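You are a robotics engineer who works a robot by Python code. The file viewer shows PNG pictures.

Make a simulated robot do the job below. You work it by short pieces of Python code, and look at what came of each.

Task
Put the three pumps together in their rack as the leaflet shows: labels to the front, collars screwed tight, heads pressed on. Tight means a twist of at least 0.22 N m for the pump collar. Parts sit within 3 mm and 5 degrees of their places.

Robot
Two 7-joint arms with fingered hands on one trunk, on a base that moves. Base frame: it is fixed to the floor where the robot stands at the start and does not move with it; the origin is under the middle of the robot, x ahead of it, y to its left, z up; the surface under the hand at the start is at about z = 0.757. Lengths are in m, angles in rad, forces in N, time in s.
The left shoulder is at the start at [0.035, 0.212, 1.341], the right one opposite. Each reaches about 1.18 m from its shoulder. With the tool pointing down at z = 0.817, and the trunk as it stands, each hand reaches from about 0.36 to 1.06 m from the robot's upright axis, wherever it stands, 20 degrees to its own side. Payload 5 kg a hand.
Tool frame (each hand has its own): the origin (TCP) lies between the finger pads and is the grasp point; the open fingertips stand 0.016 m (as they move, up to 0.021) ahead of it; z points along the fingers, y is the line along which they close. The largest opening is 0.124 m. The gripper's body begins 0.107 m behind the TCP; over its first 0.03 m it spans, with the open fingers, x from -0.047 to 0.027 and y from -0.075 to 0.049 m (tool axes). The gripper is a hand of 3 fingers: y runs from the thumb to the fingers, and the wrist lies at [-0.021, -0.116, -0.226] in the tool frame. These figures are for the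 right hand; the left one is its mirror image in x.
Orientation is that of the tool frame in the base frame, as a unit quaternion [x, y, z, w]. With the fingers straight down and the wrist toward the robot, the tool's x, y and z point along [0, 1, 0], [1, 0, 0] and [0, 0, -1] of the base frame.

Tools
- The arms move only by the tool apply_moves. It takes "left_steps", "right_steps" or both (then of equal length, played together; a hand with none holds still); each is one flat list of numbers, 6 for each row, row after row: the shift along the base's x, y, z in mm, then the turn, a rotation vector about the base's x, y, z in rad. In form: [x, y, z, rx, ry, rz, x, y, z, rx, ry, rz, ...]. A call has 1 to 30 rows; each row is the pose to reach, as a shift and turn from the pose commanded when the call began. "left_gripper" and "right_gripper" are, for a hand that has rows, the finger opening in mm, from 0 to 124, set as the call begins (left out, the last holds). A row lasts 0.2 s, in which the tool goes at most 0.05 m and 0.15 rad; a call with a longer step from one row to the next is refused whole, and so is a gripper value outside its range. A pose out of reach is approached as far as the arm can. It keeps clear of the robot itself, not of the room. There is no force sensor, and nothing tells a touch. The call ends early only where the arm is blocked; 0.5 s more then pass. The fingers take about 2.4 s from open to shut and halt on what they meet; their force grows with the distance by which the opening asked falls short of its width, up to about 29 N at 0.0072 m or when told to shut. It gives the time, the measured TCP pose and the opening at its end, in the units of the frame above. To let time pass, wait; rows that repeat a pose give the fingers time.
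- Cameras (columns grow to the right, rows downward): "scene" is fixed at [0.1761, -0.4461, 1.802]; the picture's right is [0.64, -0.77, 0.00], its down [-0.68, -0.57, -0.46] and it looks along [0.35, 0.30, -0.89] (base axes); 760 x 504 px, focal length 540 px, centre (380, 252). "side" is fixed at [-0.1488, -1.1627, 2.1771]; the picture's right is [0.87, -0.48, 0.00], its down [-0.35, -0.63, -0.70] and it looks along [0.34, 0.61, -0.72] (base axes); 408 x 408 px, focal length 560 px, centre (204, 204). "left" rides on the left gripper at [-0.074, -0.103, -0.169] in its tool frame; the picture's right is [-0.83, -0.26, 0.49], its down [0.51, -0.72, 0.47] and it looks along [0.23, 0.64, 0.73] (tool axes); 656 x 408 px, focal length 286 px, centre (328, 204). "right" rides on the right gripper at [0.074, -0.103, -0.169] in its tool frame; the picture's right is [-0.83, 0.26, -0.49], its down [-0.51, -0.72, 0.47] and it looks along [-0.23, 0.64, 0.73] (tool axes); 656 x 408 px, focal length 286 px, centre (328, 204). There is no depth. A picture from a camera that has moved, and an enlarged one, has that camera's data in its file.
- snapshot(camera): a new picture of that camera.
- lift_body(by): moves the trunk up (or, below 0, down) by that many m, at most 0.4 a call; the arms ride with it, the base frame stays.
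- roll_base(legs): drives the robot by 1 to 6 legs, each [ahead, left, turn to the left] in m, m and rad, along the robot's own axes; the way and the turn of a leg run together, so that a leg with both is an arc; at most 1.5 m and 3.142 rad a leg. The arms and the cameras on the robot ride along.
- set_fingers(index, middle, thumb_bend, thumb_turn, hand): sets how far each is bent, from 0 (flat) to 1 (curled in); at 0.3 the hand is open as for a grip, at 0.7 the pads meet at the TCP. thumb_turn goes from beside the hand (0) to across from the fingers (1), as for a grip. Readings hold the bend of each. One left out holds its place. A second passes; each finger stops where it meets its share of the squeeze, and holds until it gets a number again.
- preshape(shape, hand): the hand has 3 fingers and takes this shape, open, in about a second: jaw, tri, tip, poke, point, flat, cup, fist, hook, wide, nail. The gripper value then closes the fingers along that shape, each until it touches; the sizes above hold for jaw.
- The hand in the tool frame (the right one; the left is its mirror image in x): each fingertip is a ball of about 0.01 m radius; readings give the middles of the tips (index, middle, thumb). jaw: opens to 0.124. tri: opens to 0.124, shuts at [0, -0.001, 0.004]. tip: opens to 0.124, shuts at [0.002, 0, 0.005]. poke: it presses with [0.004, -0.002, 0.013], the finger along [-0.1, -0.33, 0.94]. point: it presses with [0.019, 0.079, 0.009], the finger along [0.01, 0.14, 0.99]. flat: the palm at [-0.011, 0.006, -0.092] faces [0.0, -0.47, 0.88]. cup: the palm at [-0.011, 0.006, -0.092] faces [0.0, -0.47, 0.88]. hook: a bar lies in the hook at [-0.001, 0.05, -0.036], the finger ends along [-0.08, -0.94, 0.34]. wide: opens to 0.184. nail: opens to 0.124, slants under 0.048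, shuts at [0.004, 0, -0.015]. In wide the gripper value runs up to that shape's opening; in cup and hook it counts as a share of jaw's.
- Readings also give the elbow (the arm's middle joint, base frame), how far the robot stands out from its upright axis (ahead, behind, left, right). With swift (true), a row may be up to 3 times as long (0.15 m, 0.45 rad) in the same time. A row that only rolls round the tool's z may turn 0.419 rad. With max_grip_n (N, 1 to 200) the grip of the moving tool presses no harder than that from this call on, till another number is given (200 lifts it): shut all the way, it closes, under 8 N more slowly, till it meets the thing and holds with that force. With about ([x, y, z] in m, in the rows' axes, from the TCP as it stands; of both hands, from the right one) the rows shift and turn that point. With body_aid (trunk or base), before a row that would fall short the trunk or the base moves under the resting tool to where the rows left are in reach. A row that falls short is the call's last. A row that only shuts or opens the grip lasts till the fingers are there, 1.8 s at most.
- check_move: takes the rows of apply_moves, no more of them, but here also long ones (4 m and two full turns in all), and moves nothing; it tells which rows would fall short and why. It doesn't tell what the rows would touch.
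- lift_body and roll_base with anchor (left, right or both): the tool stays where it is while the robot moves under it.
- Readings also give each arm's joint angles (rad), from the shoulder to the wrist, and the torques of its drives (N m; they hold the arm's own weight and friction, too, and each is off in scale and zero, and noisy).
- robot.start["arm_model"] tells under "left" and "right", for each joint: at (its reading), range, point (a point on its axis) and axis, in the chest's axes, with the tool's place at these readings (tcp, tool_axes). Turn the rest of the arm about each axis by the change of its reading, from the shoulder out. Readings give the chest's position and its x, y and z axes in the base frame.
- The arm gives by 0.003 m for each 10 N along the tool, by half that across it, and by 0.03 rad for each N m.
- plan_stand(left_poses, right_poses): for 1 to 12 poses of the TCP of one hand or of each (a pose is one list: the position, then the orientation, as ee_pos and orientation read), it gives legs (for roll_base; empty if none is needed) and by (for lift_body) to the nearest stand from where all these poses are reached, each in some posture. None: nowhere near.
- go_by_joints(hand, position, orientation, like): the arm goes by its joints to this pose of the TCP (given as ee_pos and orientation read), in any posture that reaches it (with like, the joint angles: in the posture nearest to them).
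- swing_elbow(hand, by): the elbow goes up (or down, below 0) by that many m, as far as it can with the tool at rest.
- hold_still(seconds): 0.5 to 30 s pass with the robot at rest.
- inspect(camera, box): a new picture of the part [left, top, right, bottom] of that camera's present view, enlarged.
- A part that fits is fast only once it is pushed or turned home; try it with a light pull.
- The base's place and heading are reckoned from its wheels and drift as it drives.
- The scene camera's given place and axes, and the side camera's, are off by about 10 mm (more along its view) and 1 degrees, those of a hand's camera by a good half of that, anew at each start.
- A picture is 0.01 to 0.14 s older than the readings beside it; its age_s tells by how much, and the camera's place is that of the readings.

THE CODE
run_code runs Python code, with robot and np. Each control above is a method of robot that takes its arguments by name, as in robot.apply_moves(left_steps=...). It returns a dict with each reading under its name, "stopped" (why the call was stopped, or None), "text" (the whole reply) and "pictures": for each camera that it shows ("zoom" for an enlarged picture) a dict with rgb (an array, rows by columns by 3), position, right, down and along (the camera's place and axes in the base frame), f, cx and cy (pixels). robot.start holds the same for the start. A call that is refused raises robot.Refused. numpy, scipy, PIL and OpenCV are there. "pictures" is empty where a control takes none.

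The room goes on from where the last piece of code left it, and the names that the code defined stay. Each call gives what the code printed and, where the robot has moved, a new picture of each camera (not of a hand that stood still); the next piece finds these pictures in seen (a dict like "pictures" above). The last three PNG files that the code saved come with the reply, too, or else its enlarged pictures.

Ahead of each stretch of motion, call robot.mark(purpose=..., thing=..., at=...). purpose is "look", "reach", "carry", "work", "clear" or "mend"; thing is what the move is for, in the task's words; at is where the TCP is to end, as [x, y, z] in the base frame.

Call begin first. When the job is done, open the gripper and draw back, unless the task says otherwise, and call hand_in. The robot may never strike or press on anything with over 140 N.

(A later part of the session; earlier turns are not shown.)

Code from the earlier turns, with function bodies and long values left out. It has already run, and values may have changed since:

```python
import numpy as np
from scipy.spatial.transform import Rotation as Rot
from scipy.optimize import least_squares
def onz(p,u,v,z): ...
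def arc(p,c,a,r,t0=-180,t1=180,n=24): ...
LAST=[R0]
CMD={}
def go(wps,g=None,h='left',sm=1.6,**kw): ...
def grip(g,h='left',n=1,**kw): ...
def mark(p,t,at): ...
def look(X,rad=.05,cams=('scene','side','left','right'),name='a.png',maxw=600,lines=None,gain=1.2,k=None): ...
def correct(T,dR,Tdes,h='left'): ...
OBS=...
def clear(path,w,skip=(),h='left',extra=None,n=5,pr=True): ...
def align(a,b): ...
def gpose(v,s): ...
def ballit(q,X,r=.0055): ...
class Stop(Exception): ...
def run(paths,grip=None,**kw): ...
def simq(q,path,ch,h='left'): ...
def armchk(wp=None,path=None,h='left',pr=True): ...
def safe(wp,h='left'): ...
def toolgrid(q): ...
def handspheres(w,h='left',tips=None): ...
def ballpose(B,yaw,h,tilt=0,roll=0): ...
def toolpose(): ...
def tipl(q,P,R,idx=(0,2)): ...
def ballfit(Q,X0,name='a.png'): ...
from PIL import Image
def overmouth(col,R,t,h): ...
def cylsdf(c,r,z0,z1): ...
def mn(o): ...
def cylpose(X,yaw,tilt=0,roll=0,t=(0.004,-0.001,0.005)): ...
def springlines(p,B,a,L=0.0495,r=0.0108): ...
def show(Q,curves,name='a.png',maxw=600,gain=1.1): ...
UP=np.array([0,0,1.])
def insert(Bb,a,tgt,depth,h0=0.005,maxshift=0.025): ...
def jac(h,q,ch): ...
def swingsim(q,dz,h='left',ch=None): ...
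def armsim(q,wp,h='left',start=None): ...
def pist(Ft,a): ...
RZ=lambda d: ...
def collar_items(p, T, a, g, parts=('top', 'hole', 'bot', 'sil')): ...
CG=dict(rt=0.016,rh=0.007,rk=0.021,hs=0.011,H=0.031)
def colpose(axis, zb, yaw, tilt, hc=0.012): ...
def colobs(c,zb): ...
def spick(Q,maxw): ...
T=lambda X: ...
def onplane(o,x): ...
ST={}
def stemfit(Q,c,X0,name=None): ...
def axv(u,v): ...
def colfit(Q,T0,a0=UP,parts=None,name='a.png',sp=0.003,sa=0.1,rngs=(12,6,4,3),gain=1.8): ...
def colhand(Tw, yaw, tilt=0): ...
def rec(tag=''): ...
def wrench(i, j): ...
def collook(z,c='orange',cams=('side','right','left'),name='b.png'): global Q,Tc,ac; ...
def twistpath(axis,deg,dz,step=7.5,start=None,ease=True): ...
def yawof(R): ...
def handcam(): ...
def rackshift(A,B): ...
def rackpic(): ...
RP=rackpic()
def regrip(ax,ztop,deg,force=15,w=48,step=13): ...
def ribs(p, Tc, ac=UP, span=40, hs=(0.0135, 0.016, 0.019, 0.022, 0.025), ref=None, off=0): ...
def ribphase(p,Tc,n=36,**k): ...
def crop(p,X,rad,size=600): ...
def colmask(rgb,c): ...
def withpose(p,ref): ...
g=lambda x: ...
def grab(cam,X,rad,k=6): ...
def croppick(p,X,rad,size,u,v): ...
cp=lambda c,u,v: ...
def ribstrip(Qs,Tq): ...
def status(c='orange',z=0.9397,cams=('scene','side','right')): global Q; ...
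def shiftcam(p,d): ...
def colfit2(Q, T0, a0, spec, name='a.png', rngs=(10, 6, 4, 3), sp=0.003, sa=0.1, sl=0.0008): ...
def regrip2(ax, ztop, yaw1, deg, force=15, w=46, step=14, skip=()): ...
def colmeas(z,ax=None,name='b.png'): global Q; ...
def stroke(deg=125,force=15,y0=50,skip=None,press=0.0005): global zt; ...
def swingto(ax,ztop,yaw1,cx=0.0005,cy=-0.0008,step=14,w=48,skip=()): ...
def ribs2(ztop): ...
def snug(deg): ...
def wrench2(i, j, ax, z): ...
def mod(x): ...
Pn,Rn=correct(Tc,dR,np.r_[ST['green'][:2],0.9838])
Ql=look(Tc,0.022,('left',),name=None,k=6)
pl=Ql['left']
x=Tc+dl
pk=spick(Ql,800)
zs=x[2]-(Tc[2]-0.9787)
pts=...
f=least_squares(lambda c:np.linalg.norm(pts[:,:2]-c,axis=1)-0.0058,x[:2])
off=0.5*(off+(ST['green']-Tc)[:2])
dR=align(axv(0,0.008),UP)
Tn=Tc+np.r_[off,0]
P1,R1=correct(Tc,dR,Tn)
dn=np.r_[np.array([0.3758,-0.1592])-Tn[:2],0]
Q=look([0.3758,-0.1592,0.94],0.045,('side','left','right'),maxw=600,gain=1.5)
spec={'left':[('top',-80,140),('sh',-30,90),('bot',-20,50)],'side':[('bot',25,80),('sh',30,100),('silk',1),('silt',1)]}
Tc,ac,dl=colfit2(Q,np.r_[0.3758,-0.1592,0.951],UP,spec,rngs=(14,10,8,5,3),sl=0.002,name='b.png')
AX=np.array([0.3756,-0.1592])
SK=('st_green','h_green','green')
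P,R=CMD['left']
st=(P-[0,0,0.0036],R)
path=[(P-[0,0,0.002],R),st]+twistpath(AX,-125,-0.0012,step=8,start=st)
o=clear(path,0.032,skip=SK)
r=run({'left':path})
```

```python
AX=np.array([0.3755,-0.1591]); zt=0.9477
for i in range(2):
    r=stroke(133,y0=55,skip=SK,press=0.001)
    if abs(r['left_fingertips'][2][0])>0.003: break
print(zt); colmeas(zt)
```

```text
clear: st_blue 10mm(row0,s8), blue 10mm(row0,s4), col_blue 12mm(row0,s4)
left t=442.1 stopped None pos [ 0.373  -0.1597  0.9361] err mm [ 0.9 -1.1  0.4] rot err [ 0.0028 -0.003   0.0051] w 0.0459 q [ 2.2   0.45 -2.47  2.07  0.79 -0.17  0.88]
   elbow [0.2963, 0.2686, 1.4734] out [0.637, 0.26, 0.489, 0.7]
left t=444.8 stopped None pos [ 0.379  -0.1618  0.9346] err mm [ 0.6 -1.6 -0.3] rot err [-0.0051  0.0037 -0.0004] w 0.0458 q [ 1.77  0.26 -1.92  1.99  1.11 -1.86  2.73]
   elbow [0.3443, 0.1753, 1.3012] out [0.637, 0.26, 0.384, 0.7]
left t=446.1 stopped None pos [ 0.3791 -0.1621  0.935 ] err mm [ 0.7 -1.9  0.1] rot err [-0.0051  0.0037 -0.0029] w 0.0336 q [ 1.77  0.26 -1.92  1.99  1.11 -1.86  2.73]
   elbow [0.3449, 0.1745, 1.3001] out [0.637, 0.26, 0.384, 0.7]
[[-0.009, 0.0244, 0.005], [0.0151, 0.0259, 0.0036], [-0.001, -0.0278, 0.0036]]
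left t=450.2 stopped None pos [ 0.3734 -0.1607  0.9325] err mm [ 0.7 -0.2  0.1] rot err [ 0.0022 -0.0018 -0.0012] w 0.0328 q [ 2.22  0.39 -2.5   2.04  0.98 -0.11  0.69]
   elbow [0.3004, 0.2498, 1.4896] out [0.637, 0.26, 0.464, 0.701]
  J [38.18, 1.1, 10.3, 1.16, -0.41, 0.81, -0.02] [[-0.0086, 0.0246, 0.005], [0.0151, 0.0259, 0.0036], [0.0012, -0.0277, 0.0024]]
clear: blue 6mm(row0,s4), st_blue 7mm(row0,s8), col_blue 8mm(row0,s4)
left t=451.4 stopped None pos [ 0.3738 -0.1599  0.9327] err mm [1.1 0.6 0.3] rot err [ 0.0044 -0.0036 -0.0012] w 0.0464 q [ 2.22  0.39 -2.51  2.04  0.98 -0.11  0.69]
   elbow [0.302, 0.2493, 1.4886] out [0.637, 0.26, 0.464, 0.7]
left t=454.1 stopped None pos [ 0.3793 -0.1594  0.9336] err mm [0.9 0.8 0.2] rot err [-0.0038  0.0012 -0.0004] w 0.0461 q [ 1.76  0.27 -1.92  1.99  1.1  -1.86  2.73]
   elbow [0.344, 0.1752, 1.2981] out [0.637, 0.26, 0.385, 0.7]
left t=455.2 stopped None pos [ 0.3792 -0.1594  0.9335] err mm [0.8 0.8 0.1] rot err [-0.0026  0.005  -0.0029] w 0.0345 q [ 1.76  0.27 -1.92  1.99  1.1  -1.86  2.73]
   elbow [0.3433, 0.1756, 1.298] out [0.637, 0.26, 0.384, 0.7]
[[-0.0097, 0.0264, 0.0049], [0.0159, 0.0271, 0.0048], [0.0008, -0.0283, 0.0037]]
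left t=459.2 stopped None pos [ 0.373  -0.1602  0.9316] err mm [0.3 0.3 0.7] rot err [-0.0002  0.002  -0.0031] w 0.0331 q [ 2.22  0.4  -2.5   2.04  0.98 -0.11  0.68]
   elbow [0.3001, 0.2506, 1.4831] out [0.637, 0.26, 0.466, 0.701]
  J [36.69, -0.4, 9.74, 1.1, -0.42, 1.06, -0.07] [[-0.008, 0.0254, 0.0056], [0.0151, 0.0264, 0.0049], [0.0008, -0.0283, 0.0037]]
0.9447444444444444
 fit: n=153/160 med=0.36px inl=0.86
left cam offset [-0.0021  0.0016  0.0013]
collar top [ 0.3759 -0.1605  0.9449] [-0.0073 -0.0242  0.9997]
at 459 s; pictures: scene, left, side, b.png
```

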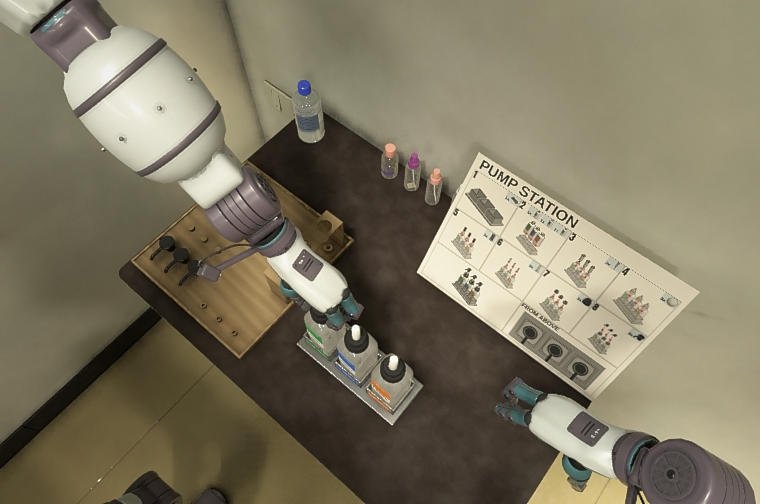

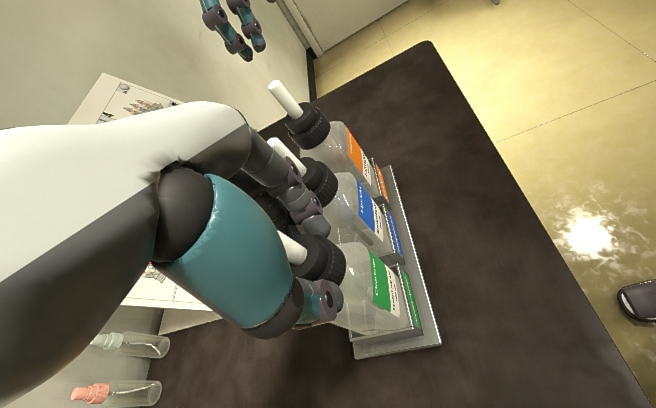

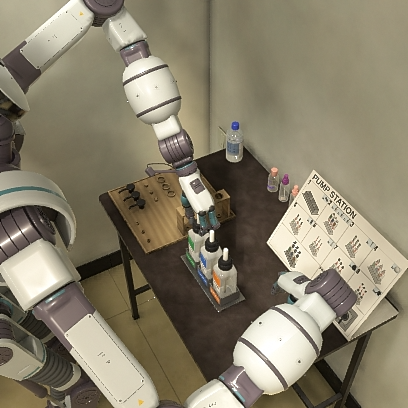

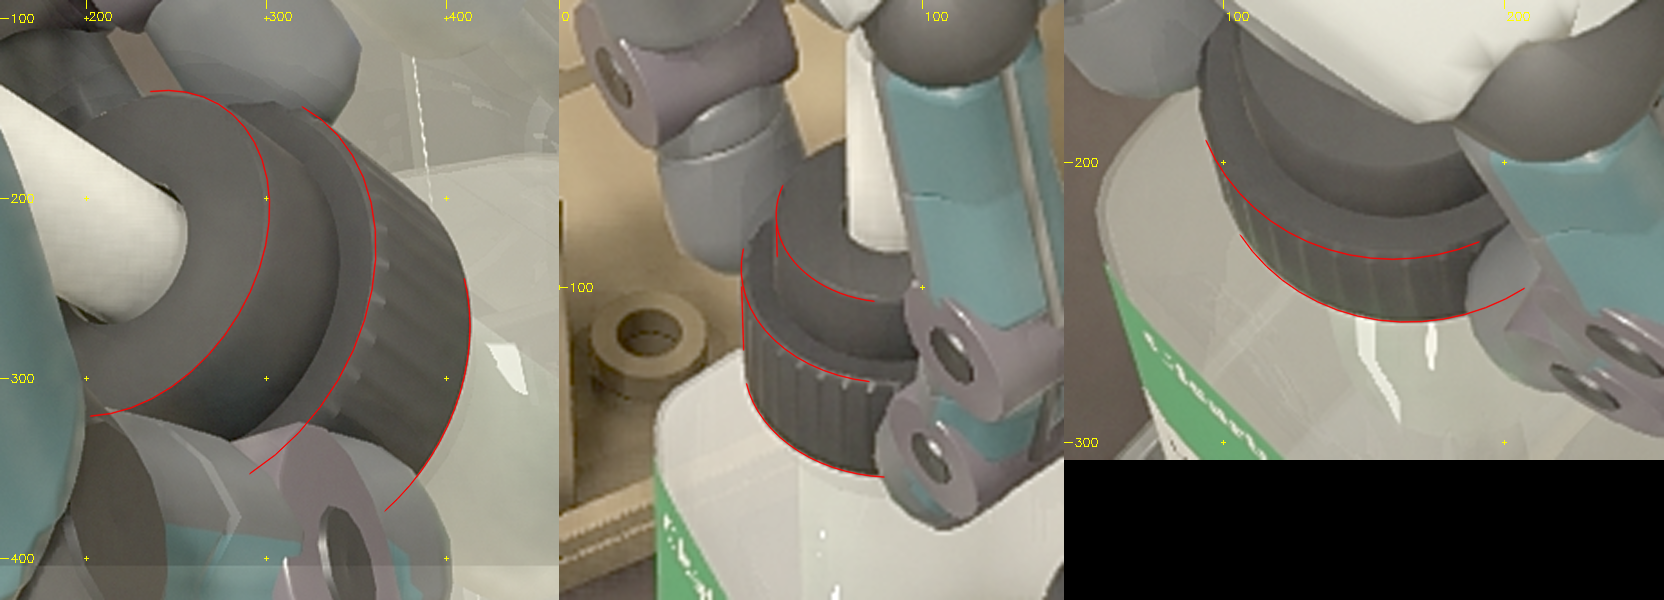

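```python
AX=np.array([0.3757,-0.1596]); zt=0.9448
for i in range(2):
    r=stroke(130,y0=55,skip=SK,press=0.0005)
    if abs(r['left_fingertips'][2][0])>0.003: break
print(zt); colmeas(zt)
```

```text
clear: blue 5mm(row0,s4), st_blue 7mm(row0,s8), col_blue 8mm(row0,s4)
left t=460.7 stopped None pos [ 0.3736 -0.16    0.9314] err mm [0.9 0.5 0.5] rot err [ 0.0018  0.0022 -0.0012] w 0.0457 q [ 2.22  0.4  -2.51  2.04  0.99 -0.1   0.68]
   elbow [0.3046, 0.2487, 1.4871] out [0.637, 0.26, 0.465, 0.7]
left t=463.3 stopped None pos [ 0.3791 -0.1601  0.9312] err mm [ 0.5  0.6 -0.8] rot err [-0.0032  0.0031  0.0053] w 0.0462 q [ 1.76  0.27 -1.91  1.98  1.09 -1.87  2.73]
   elbow [0.3429, 0.1765, 1.2909] out [0.638, 0.26, 0.384, 0.7]
left t=464.4 stopped None pos [ 0.3792 -0.1604  0.9317] err mm [ 0.6  0.3 -0.3] rot err [-0.0007  0.0044 -0.0004] w 0.0352 q [ 1.76  0.27 -1.91  1.98  1.09 -1.87  2.73]
   elbow [0.3429, 0.1765, 1.2909] out [0.638, 0.26, 0.384, 0.7]
[[-0.0081, 0.0241, 0.0047], [0.016, 0.0271, 0.0045], [-0.0002, -0.0301, 0.0037]]
left t=468.5 stopped None pos [ 0.3739 -0.1614  0.9298] err mm [ 0.9 -0.3 -0.3] rot err [ 0.0028 -0.0057 -0.0012] w 0.0326 q [ 2.17  0.45 -2.44  2.05  0.96 -0.2   0.7 ]
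   elbow [0.3035, 0.2709, 1.4627] out [0.637, 0.26, 0.489, 0.7]
  J [39.02, -0.22, 11.85, 0.4, -0.51, 1.03, -0.09] [[-0.0081, 0.0241, 0.0047], [0.0157, 0.0261, 0.0051], [0.0003, -0.0282, 0.003]]
clear: blue 5mm(row0,s4), st_blue 7mm(row0,s8), col_blue 7mm(row0,s3)
left t=469.6 stopped None pos [ 0.3743 -0.1613  0.93  ] err mm [ 1.3 -0.2 -0.1] rot err [ 0.0028 -0.0057 -0.0012] w 0.0448 q [ 2.17  0.45 -2.44  2.05  0.96 -0.2   0.7 ]
   elbow [0.3035, 0.2709, 1.4627] out [0.637, 0.26, 0.489, 0.7]
left t=472.5 stopped None pos [ 0.3793 -0.1614  0.9311] err mm [ 0.7 -0.7  0.5] rot err [-0.0013  0.0025 -0.0004] w 0.0465 q [ 1.76  0.26 -1.92  1.98  1.1  -1.86  2.73]
   elbow [0.3479, 0.1741, 1.2912] out [0.637, 0.26, 0.383, 0.7]
left t=473.7 stopped None pos [ 0.3793 -0.1615  0.9309] err mm [ 0.7 -0.8  0.3] rot err [-0.0007  0.0044 -0.0029] w 0.0342 q [ 1.76  0.26 -1.92  1.98  1.1  -1.86  2.73]
   elbow [0.3444, 0.1736, 1.2946] out [0.638, 0.26, 0.383, 0.7]
[[-0.0091, 0.0248, 0.0051], [0.0157, 0.0256, 0.005], [-0.0003, -0.0281, 0.0032]]
left t=477.8 stopped None pos [ 0.3742 -0.1613  0.9298] err mm [ 1.2 -0.2  1.2] rot err [-0.0012 -0.0062  0.003 ] w 0.0333 q [ 2.14  0.48 -2.4   2.06  1.   -0.23  0.64]
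   elbow [0.3021, 0.2807, 1.4484] out [0.637, 0.26, 0.501, 0.7]
  J [38.0, 0.15, 11.13, 1.02, -0.44, 0.87, -0.16] [[-0.0094, 0.0246, 0.0034], [0.0163, 0.0247, 0.0054], [-0.0009, -0.0286, 0.0031]]
0.941911111111111
 fit: n=153/160 med=0.38px inl=0.84
left cam offset [ 0.0005 -0.001  -0.0004]
collar top [ 0.3769 -0.1604  0.9426] [-0.0213 -0.005   0.9998]
at 478 s; pictures: scene, left, side, b.png
```

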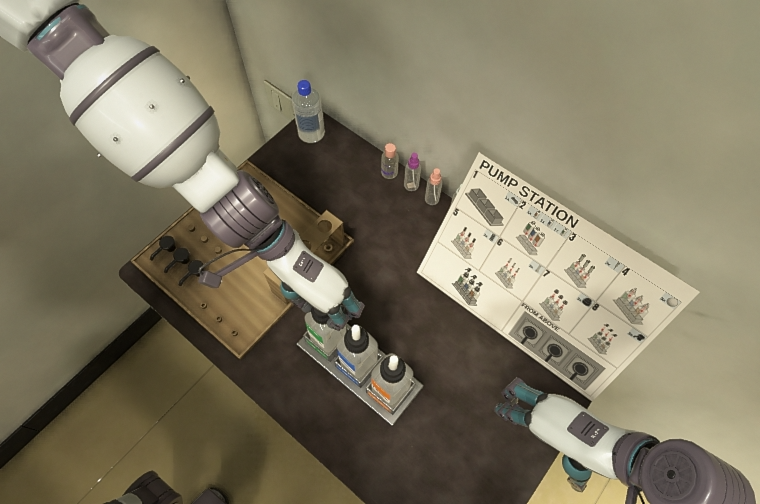

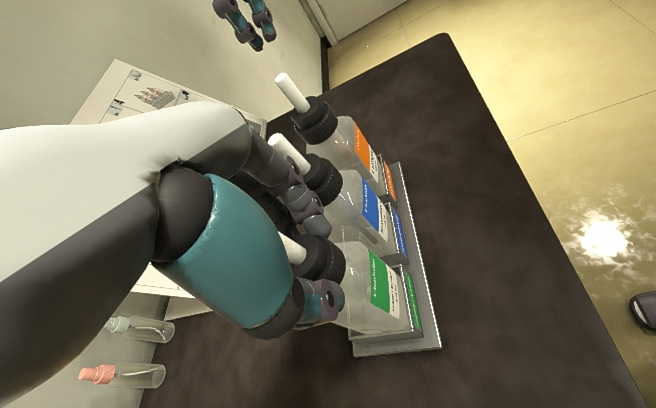

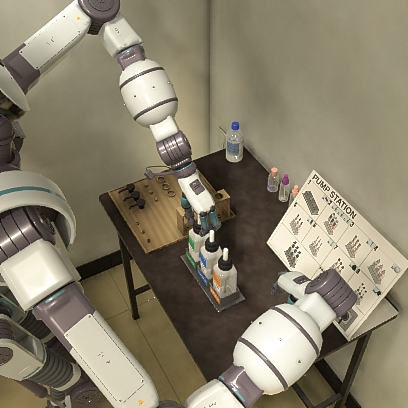

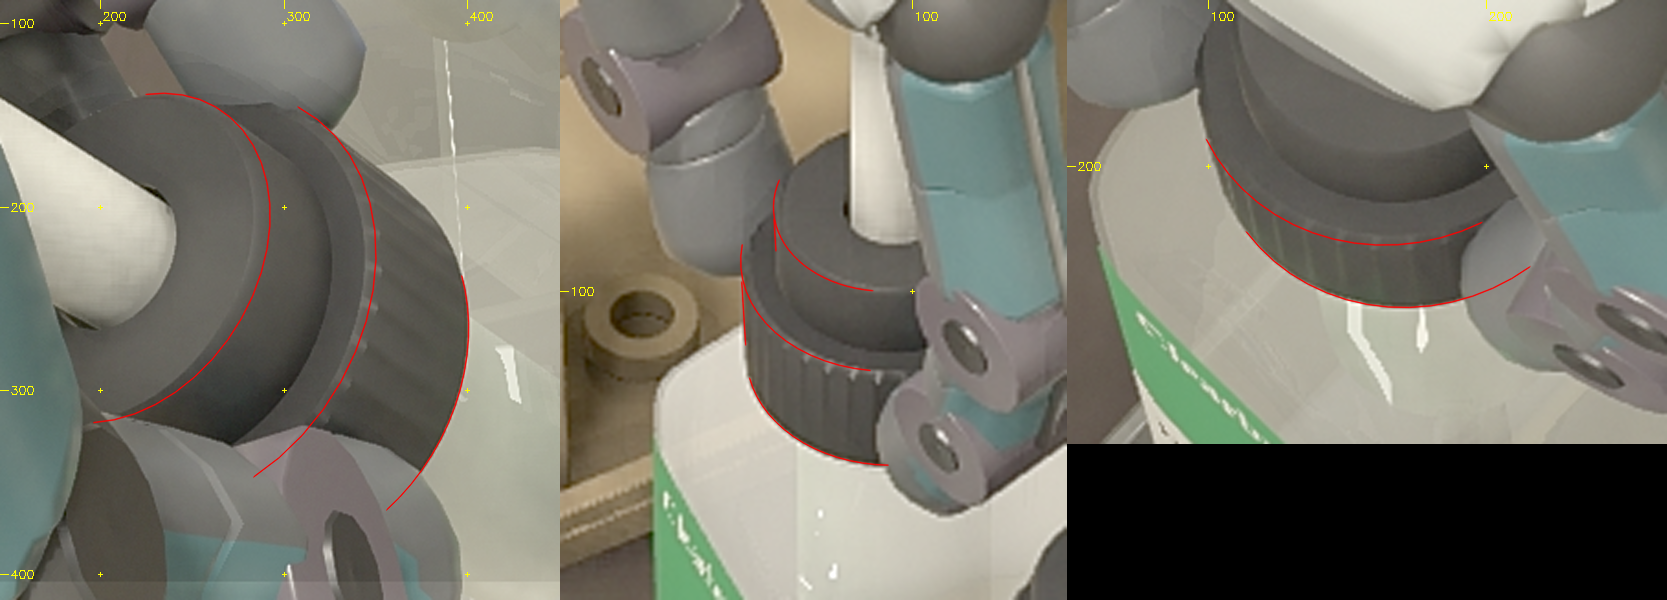

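```python
AX=np.array([0.3760,-0.1598]); zt=0.9418
grip(46); swingto(AX,zt,50,w=46,skip=SK)
r=grip(0,max_grip_n=20); print('  J',r['left_joint torques'],r['left_fingertips'])
STR=[]
def turn(deg,dz=0):
    r=run({'left':twistpath(AX,-deg,dz,step=7)}); rec('snug')
    Pt,Rt=toolpose(); e=Rot.from_matrix(Rt@CMD['left'][1].T).as_rotvec()[2]
    print('  yaw %.0f J'%yawof(CMD['left'][1]),r['left_joint torques'][4:],r['left_fingertips'],'rot err %.4f'%e); return r,e
r,e=turn(55,-0.0006)
for i in range(3):
    if r['left_joint torques'][6]<-0.25 or e>0.009 or r['left_fingertips'][2][0]<-0.0035 or r['left_gripper_width']<0.029: break
    r,e=turn(15,-0.0001)
zt=0.9410
STR.append(ribs2(zt))
Q=look([0.376,-0.16,0.925],0.055,('scene','side','left'),maxw=600,gain=1.4)
```

```text
left t=479.1 stopped None pos [ 0.3745 -0.1618  0.9283] err mm [ 1.5 -0.7 -0.3] rot err [-0.0012 -0.0062  0.005 ] w 0.0469 q [ 2.14  0.48 -2.4   2.05  1.   -0.23  0.64]
   elbow [0.2984, 0.2805, 1.4509] out [0.637, 0.26, 0.501, 0.7]
clear: blue 5mm(row0,s4), col_blue 7mm(row0,s3), st_blue 7mm(row0,s8)
left t=481.6 stopped None pos [ 0.3772 -0.1599  0.9294] err mm [ 0.3 -0.4  0.4] rot err [-0.0014 -0.0038  0.0002] w 0.047 q [ 1.69  0.3  -1.86  2.02  0.98 -1.91  2.62]
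   elbow [0.3385, 0.1914, 1.2666] out [0.638, 0.26, 0.398, 0.7]
left t=482.7 stopped None pos [ 0.3773 -0.1599  0.9294] err mm [ 0.4 -0.4  0.4] rot err [-0.     -0.     -0.0042] w 0.034 q [ 1.69  0.3  -1.86  2.02  0.98 -1.91  2.62]
   elbow [0.3369, 0.1915, 1.2635] out [0.638, 0.26, 0.397, 0.7]
  J [38.8, 1.01, 14.74, 5.6, -1.11, -0.93, -0.01] [[-0.008, 0.0263, 0.0049], [0.0157, 0.0256, 0.0046], [0.0008, -0.0285, 0.0042]]
left t=485.0 stopped None pos [ 0.3774 -0.1609  0.9281] err mm [ 0.6 -0.5 -0.3] rot err [-0.0001 -0.0028 -0.0018] w 0.0323 q [ 1.88  0.46 -2.09  2.21  0.63 -1.32  1.93]
   elbow [0.3187, 0.2668, 1.3422] out [0.637, 0.26, 0.485, 0.7]
  yaw -5 J [-1.71, -0.12, 0.01] [[-0.0082, 0.0268, 0.0053], [0.016, 0.0258, 0.0052], [-0.0017, -0.0278, 0.003]] rot err -0.0006
left t=486.2 stopped None pos [ 0.3777 -0.1611  0.9278] err mm [ 1.1 -0.6 -0.5] rot err [ 0.0033  0.0023 -0.0019] w 0.0328 q [ 1.92  0.51 -2.14  2.21  0.58 -1.1   1.72]
   elbow [0.3063, 0.2908, 1.3613] out [0.637, 0.26, 0.509, 0.7]
  yaw -20 J [-1.72, -0.12, -0.06] [[-0.0095, 0.0251, 0.0053], [0.0166, 0.0243, 0.0052], [-0.0006, -0.0288, 0.0025]] rot err -0.0011
left t=487.3 stopped None pos [ 0.3771 -0.1606  0.9283] err mm [0.7 0.1 0.1] rot err [0.0044 0.0045 0.0032] w 0.0317 q [ 1.97  0.54 -2.19  2.19  0.58 -0.87  1.52]
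   elbow [0.2991, 0.3036, 1.3803] out [0.637, 0.26, 0.524, 0.7]
  yaw -35 J [-1.33, 0.29, 0.08] [[-0.0091, 0.0258, 0.0054], [0.0166, 0.0243, 0.0052], [-0.0026, -0.0273, 0.0046]] rot err 0.0019
left t=488.3 stopped None pos [ 0.3772 -0.1601  0.9283] err mm [1.1 0.6 0.2] rot err [ 0.0007 -0.0019  0.0086] w 0.031 q [ 2.    0.56 -2.23  2.15  0.64 -0.64  1.25]
   elbow [0.2938, 0.3118, 1.3931] out [0.637, 0.26, 0.535, 0.699]
  yaw -50 J [-1.3, 0.64, -0.22] [[-0.0091, 0.0258, 0.0054], [0.0162, 0.0232, 0.0041], [-0.0048, -0.0278, 0.0046]] rot err 0.0055
at 488 s; pictures: scene, left, side, a.png
```

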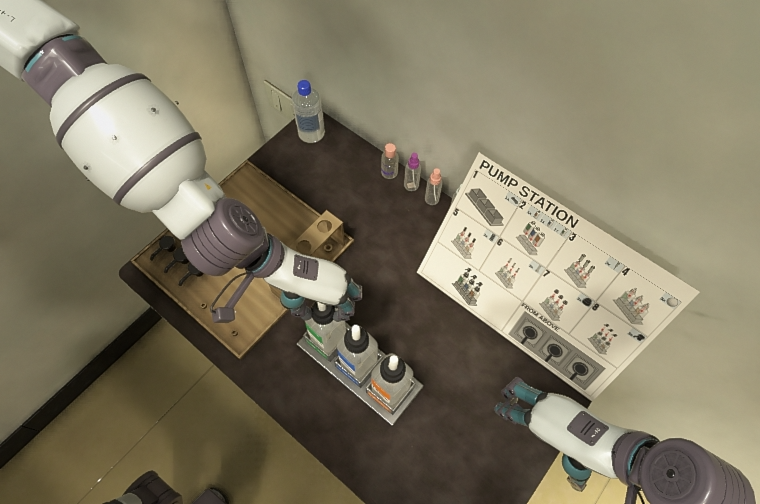

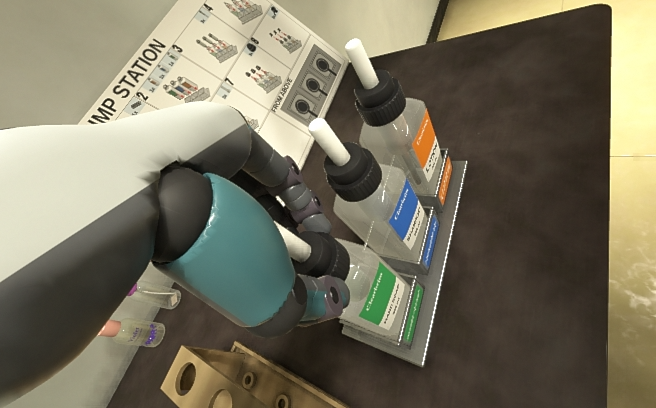

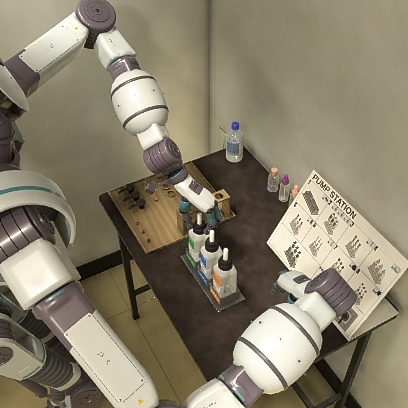

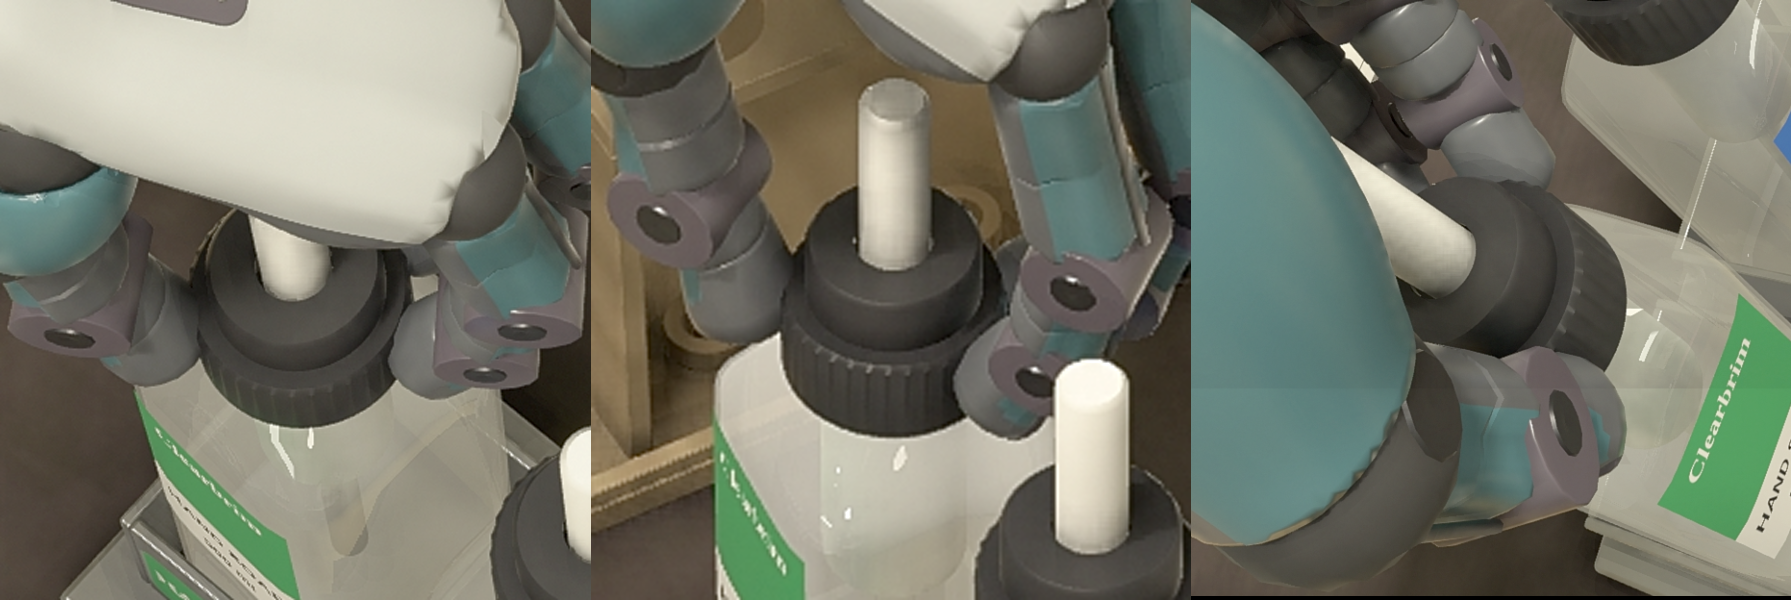

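```python
for i in range(2):
    r=snug(8)
    if r['left_gripper_width']<0.029 or r['left_fingertips'][2][0]<-0.0065 or r['left_joint torques'][6]<-0.5: break
if r['left_gripper_width']<0.029: grip(46); rec('open')
Q=look([0.376,-0.16,0.925],0.055,('scene','side','left'),maxw=600,gain=1.4)
```

```text
left t=489.2 stopped None pos [ 0.3775 -0.1602  0.9284] err mm [1.5 0.5 0.3] rot err [0.0038 0.0011 0.0135] w 0.0311 q [ 2.04  0.55 -2.27  2.12  0.71 -0.52  1.09]
   elbow [0.2937, 0.3081, 1.404] out [0.637, 0.26, 0.532, 0.7]
  J [39.59, 0.29, 15.08, 3.34, -1.31, 1.16, -0.39] [[-0.0091, 0.0258, 0.0054], [0.0159, 0.0216, 0.0041], [-0.0041, -0.0282, 0.0033]] rot err 0.0084
left t=490.0 stopped None pos [ 0.3777 -0.1611  0.9281] err mm [ 1.8 -0.4  0. ] rot err [0.002  0.0004 0.0167] w 0.0318 q [ 2.07  0.54 -2.31  2.09  0.82 -0.4   0.89]
   elbow [0.2955, 0.3047, 1.4172] out [0.637, 0.26, 0.526, 0.7]
  J [39.92, -0.41, 13.79, 3.57, -1.1, 1.28, -0.37] [[-0.0091, 0.0258, 0.0054], [0.0159, 0.0216, 0.0041], [-0.0026, -0.0283, 0.0032]] rot err 0.0106
at 490 s; pictures: scene, left, side, b.png, a.png
```

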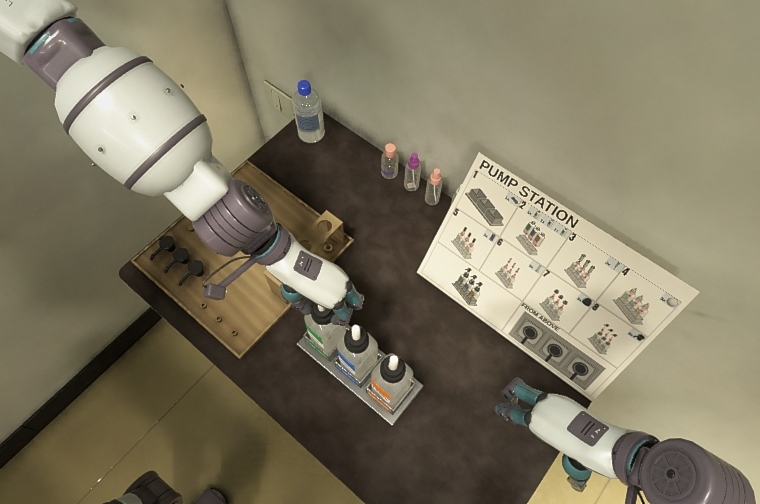

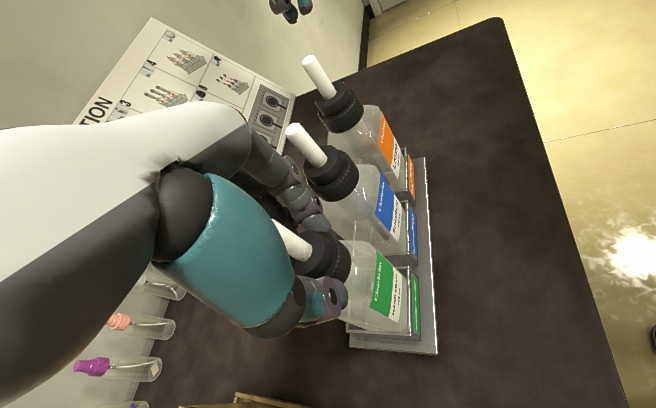

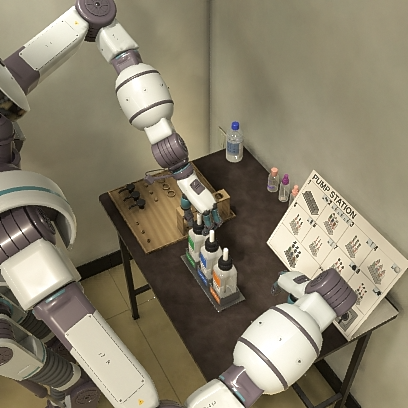

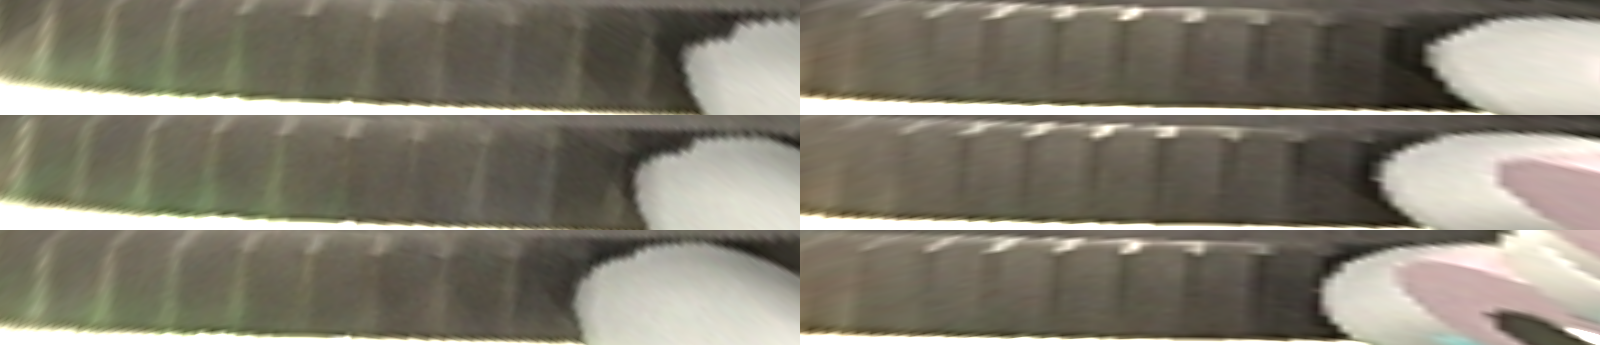

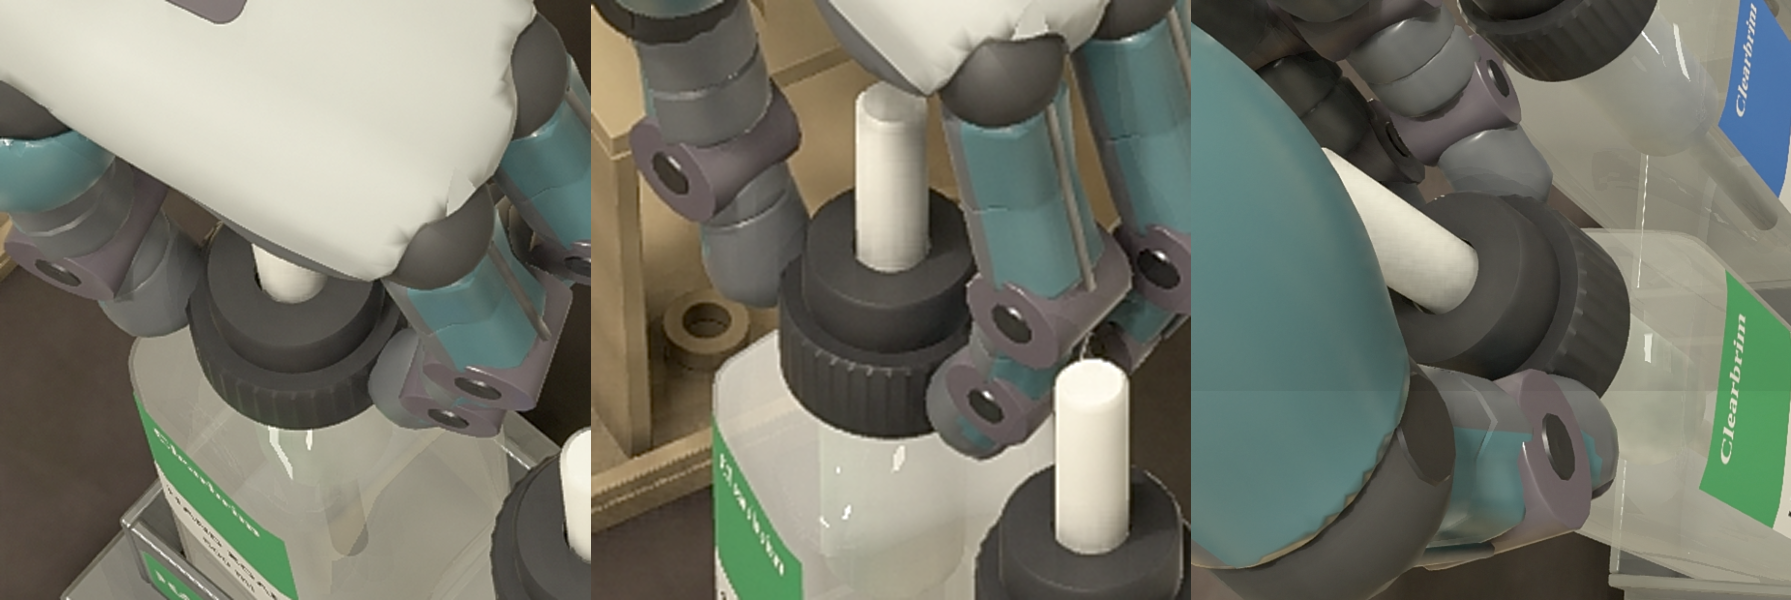

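```python
snug(5)
mark('clear','green pump collar',CMD['left'][0]+[0,0,0.08])
r=grip(45); rec('open'); print(r['left_joint torques'])
print(wrench2(-2,-1,AX,zt))
OBS['col_green']=colobs(np.array([0.376,-0.160,0]),0.909)
Q=look([0.30,0.19,0.78],0.085,('scene','side','right'),name=None)
show({k:Q[k] for k in ('scene','side')},[],'a.png',900,1.8)
```

```text
left t=490.9 stopped None pos [ 0.3778 -0.1602  0.9378] err mm [2.  0.5 9.7] rot err [ 0.002  -0.0118  0.0079] w 0.0289 q [ 2.12  0.51 -2.36  2.07  0.94 -0.31  0.74]
   elbow [0.2952, 0.292, 1.44] out [0.636, 0.26, 0.514, 0.699]
  J [27.9, -3.59, 5.19, 3.73, -0.07, -0.2, -0.16] [[-0.0084, 0.0225, 0.0042], [0.0159, 0.0193, 0.0038], [0.0026, -0.0227, 0.0015]] rot err 0.0045
left t=492.1 stopped None pos [ 0.3772 -0.161   0.9279] err mm [ 1.4 -0.3 -0.2] rot err [ 0.003  -0.0056  0.002 ] w 0.0441 q [ 2.11  0.51 -2.36  2.06  0.93 -0.3   0.74]
   elbow [0.299, 0.2895, 1.433] out [0.637, 0.26, 0.513, 0.7]
[38.07, 0.25, 12.69, 2.89, -0.56, 1.01, 0.16]
(array([ -1.81,  -1.77, -18.36,   0.13,   0.09,  -0.22]), array([1.54, 2.04, 2.35, 0.27, 0.28, 0.22]))
at 492 s; pictures: scene, left, side, b.png, a.png
```

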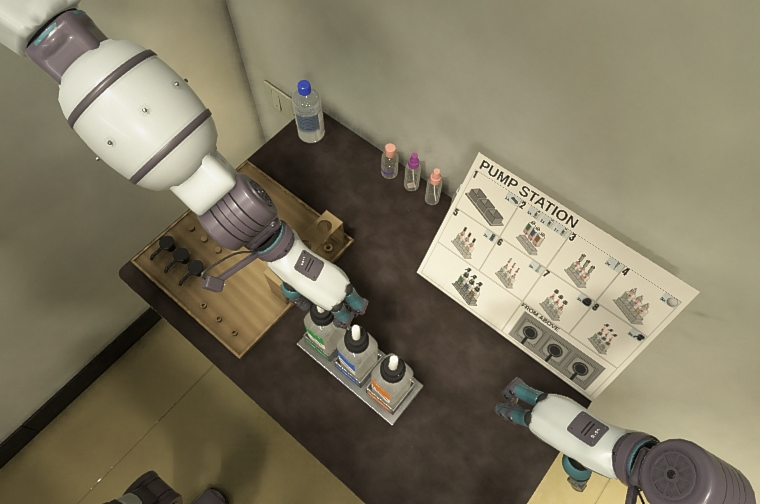

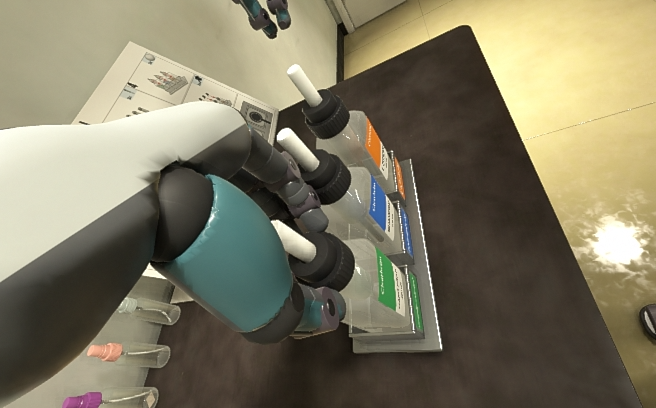

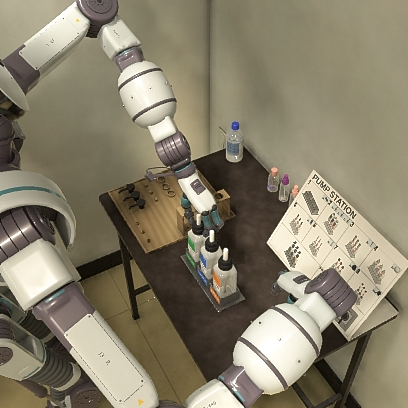

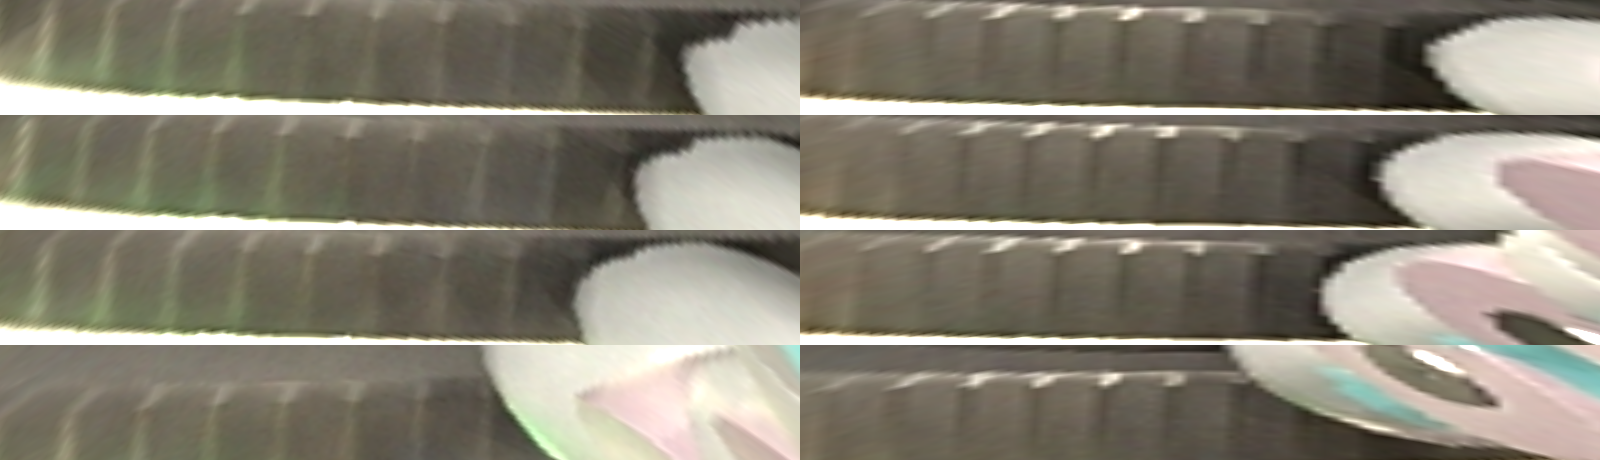

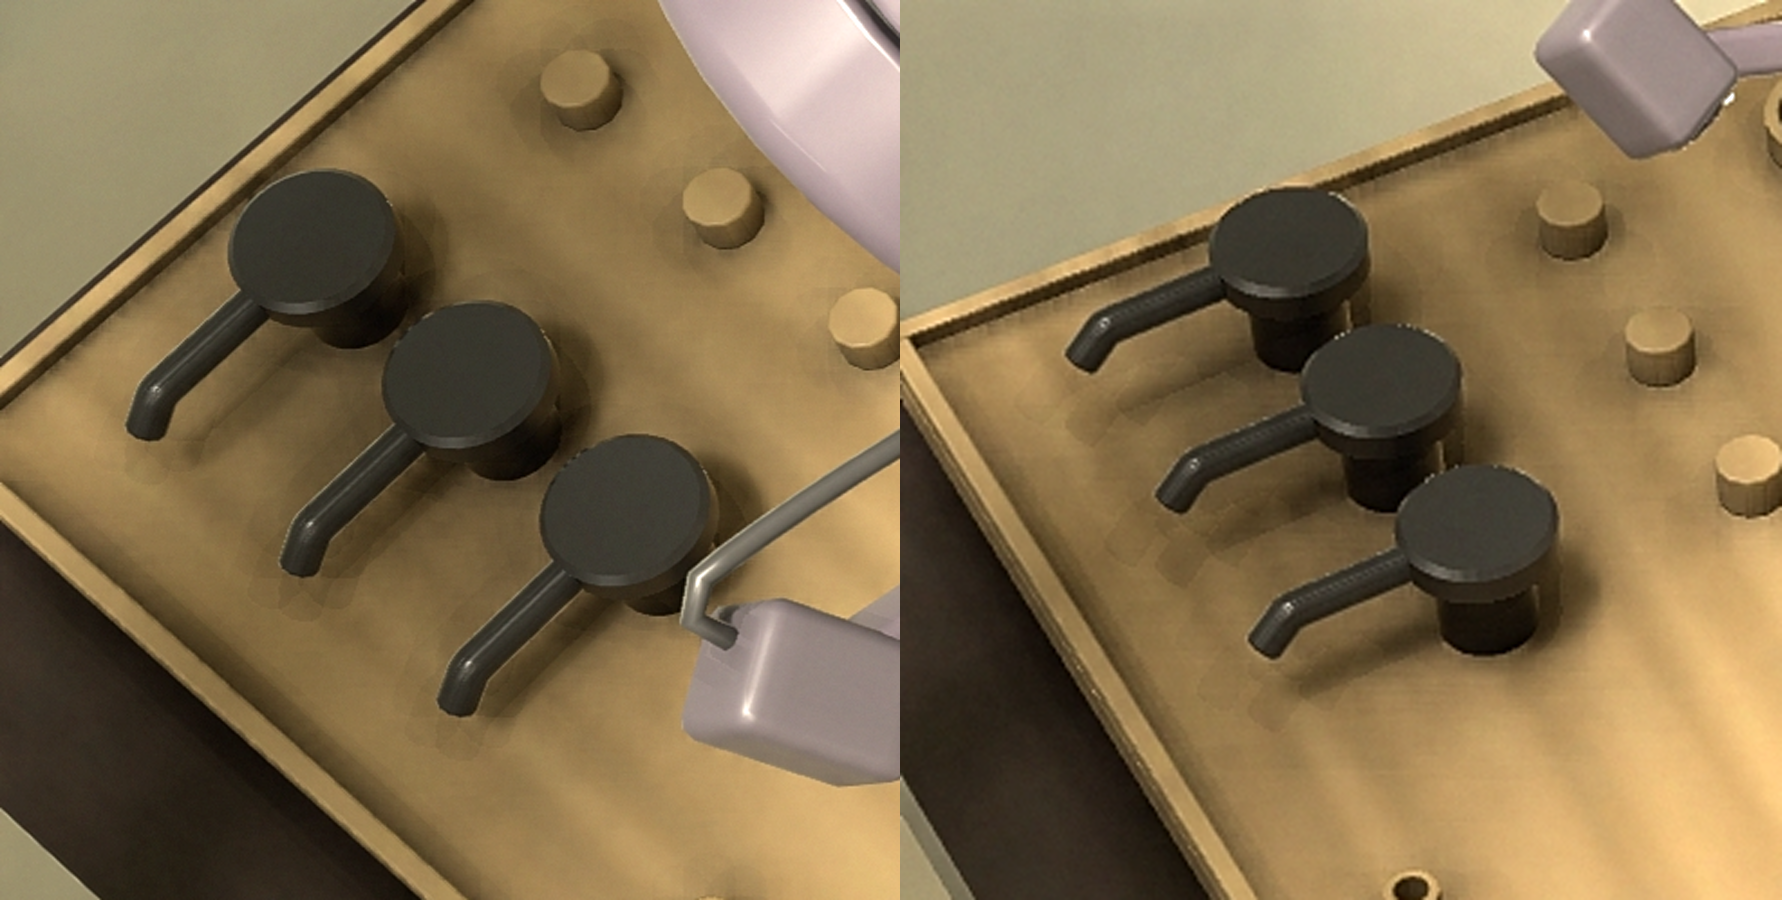

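```python
colmeas(0.9405)
Q=look([0.372,-0.237,0.88],0.125,('scene','side','left'),maxw=630,gain=1.3)
print(rackshift(RP,rackpic()))
STR.append(ribs2(zt)); Image.fromarray(np.vstack(STR)).save('c.png')
```

```text
fit: n=159/160 med=0.40px inl=0.87
left cam offset [0.     0.0001 0.0001]
collar top [ 0.3741 -0.161   0.9408] [-0.0043 -0.0235  0.9997]
[array([ 0.2, -0. ]), array([ 0.1, -0.3])]
at 492 s; pictures: b.png, a.png, c.png
```

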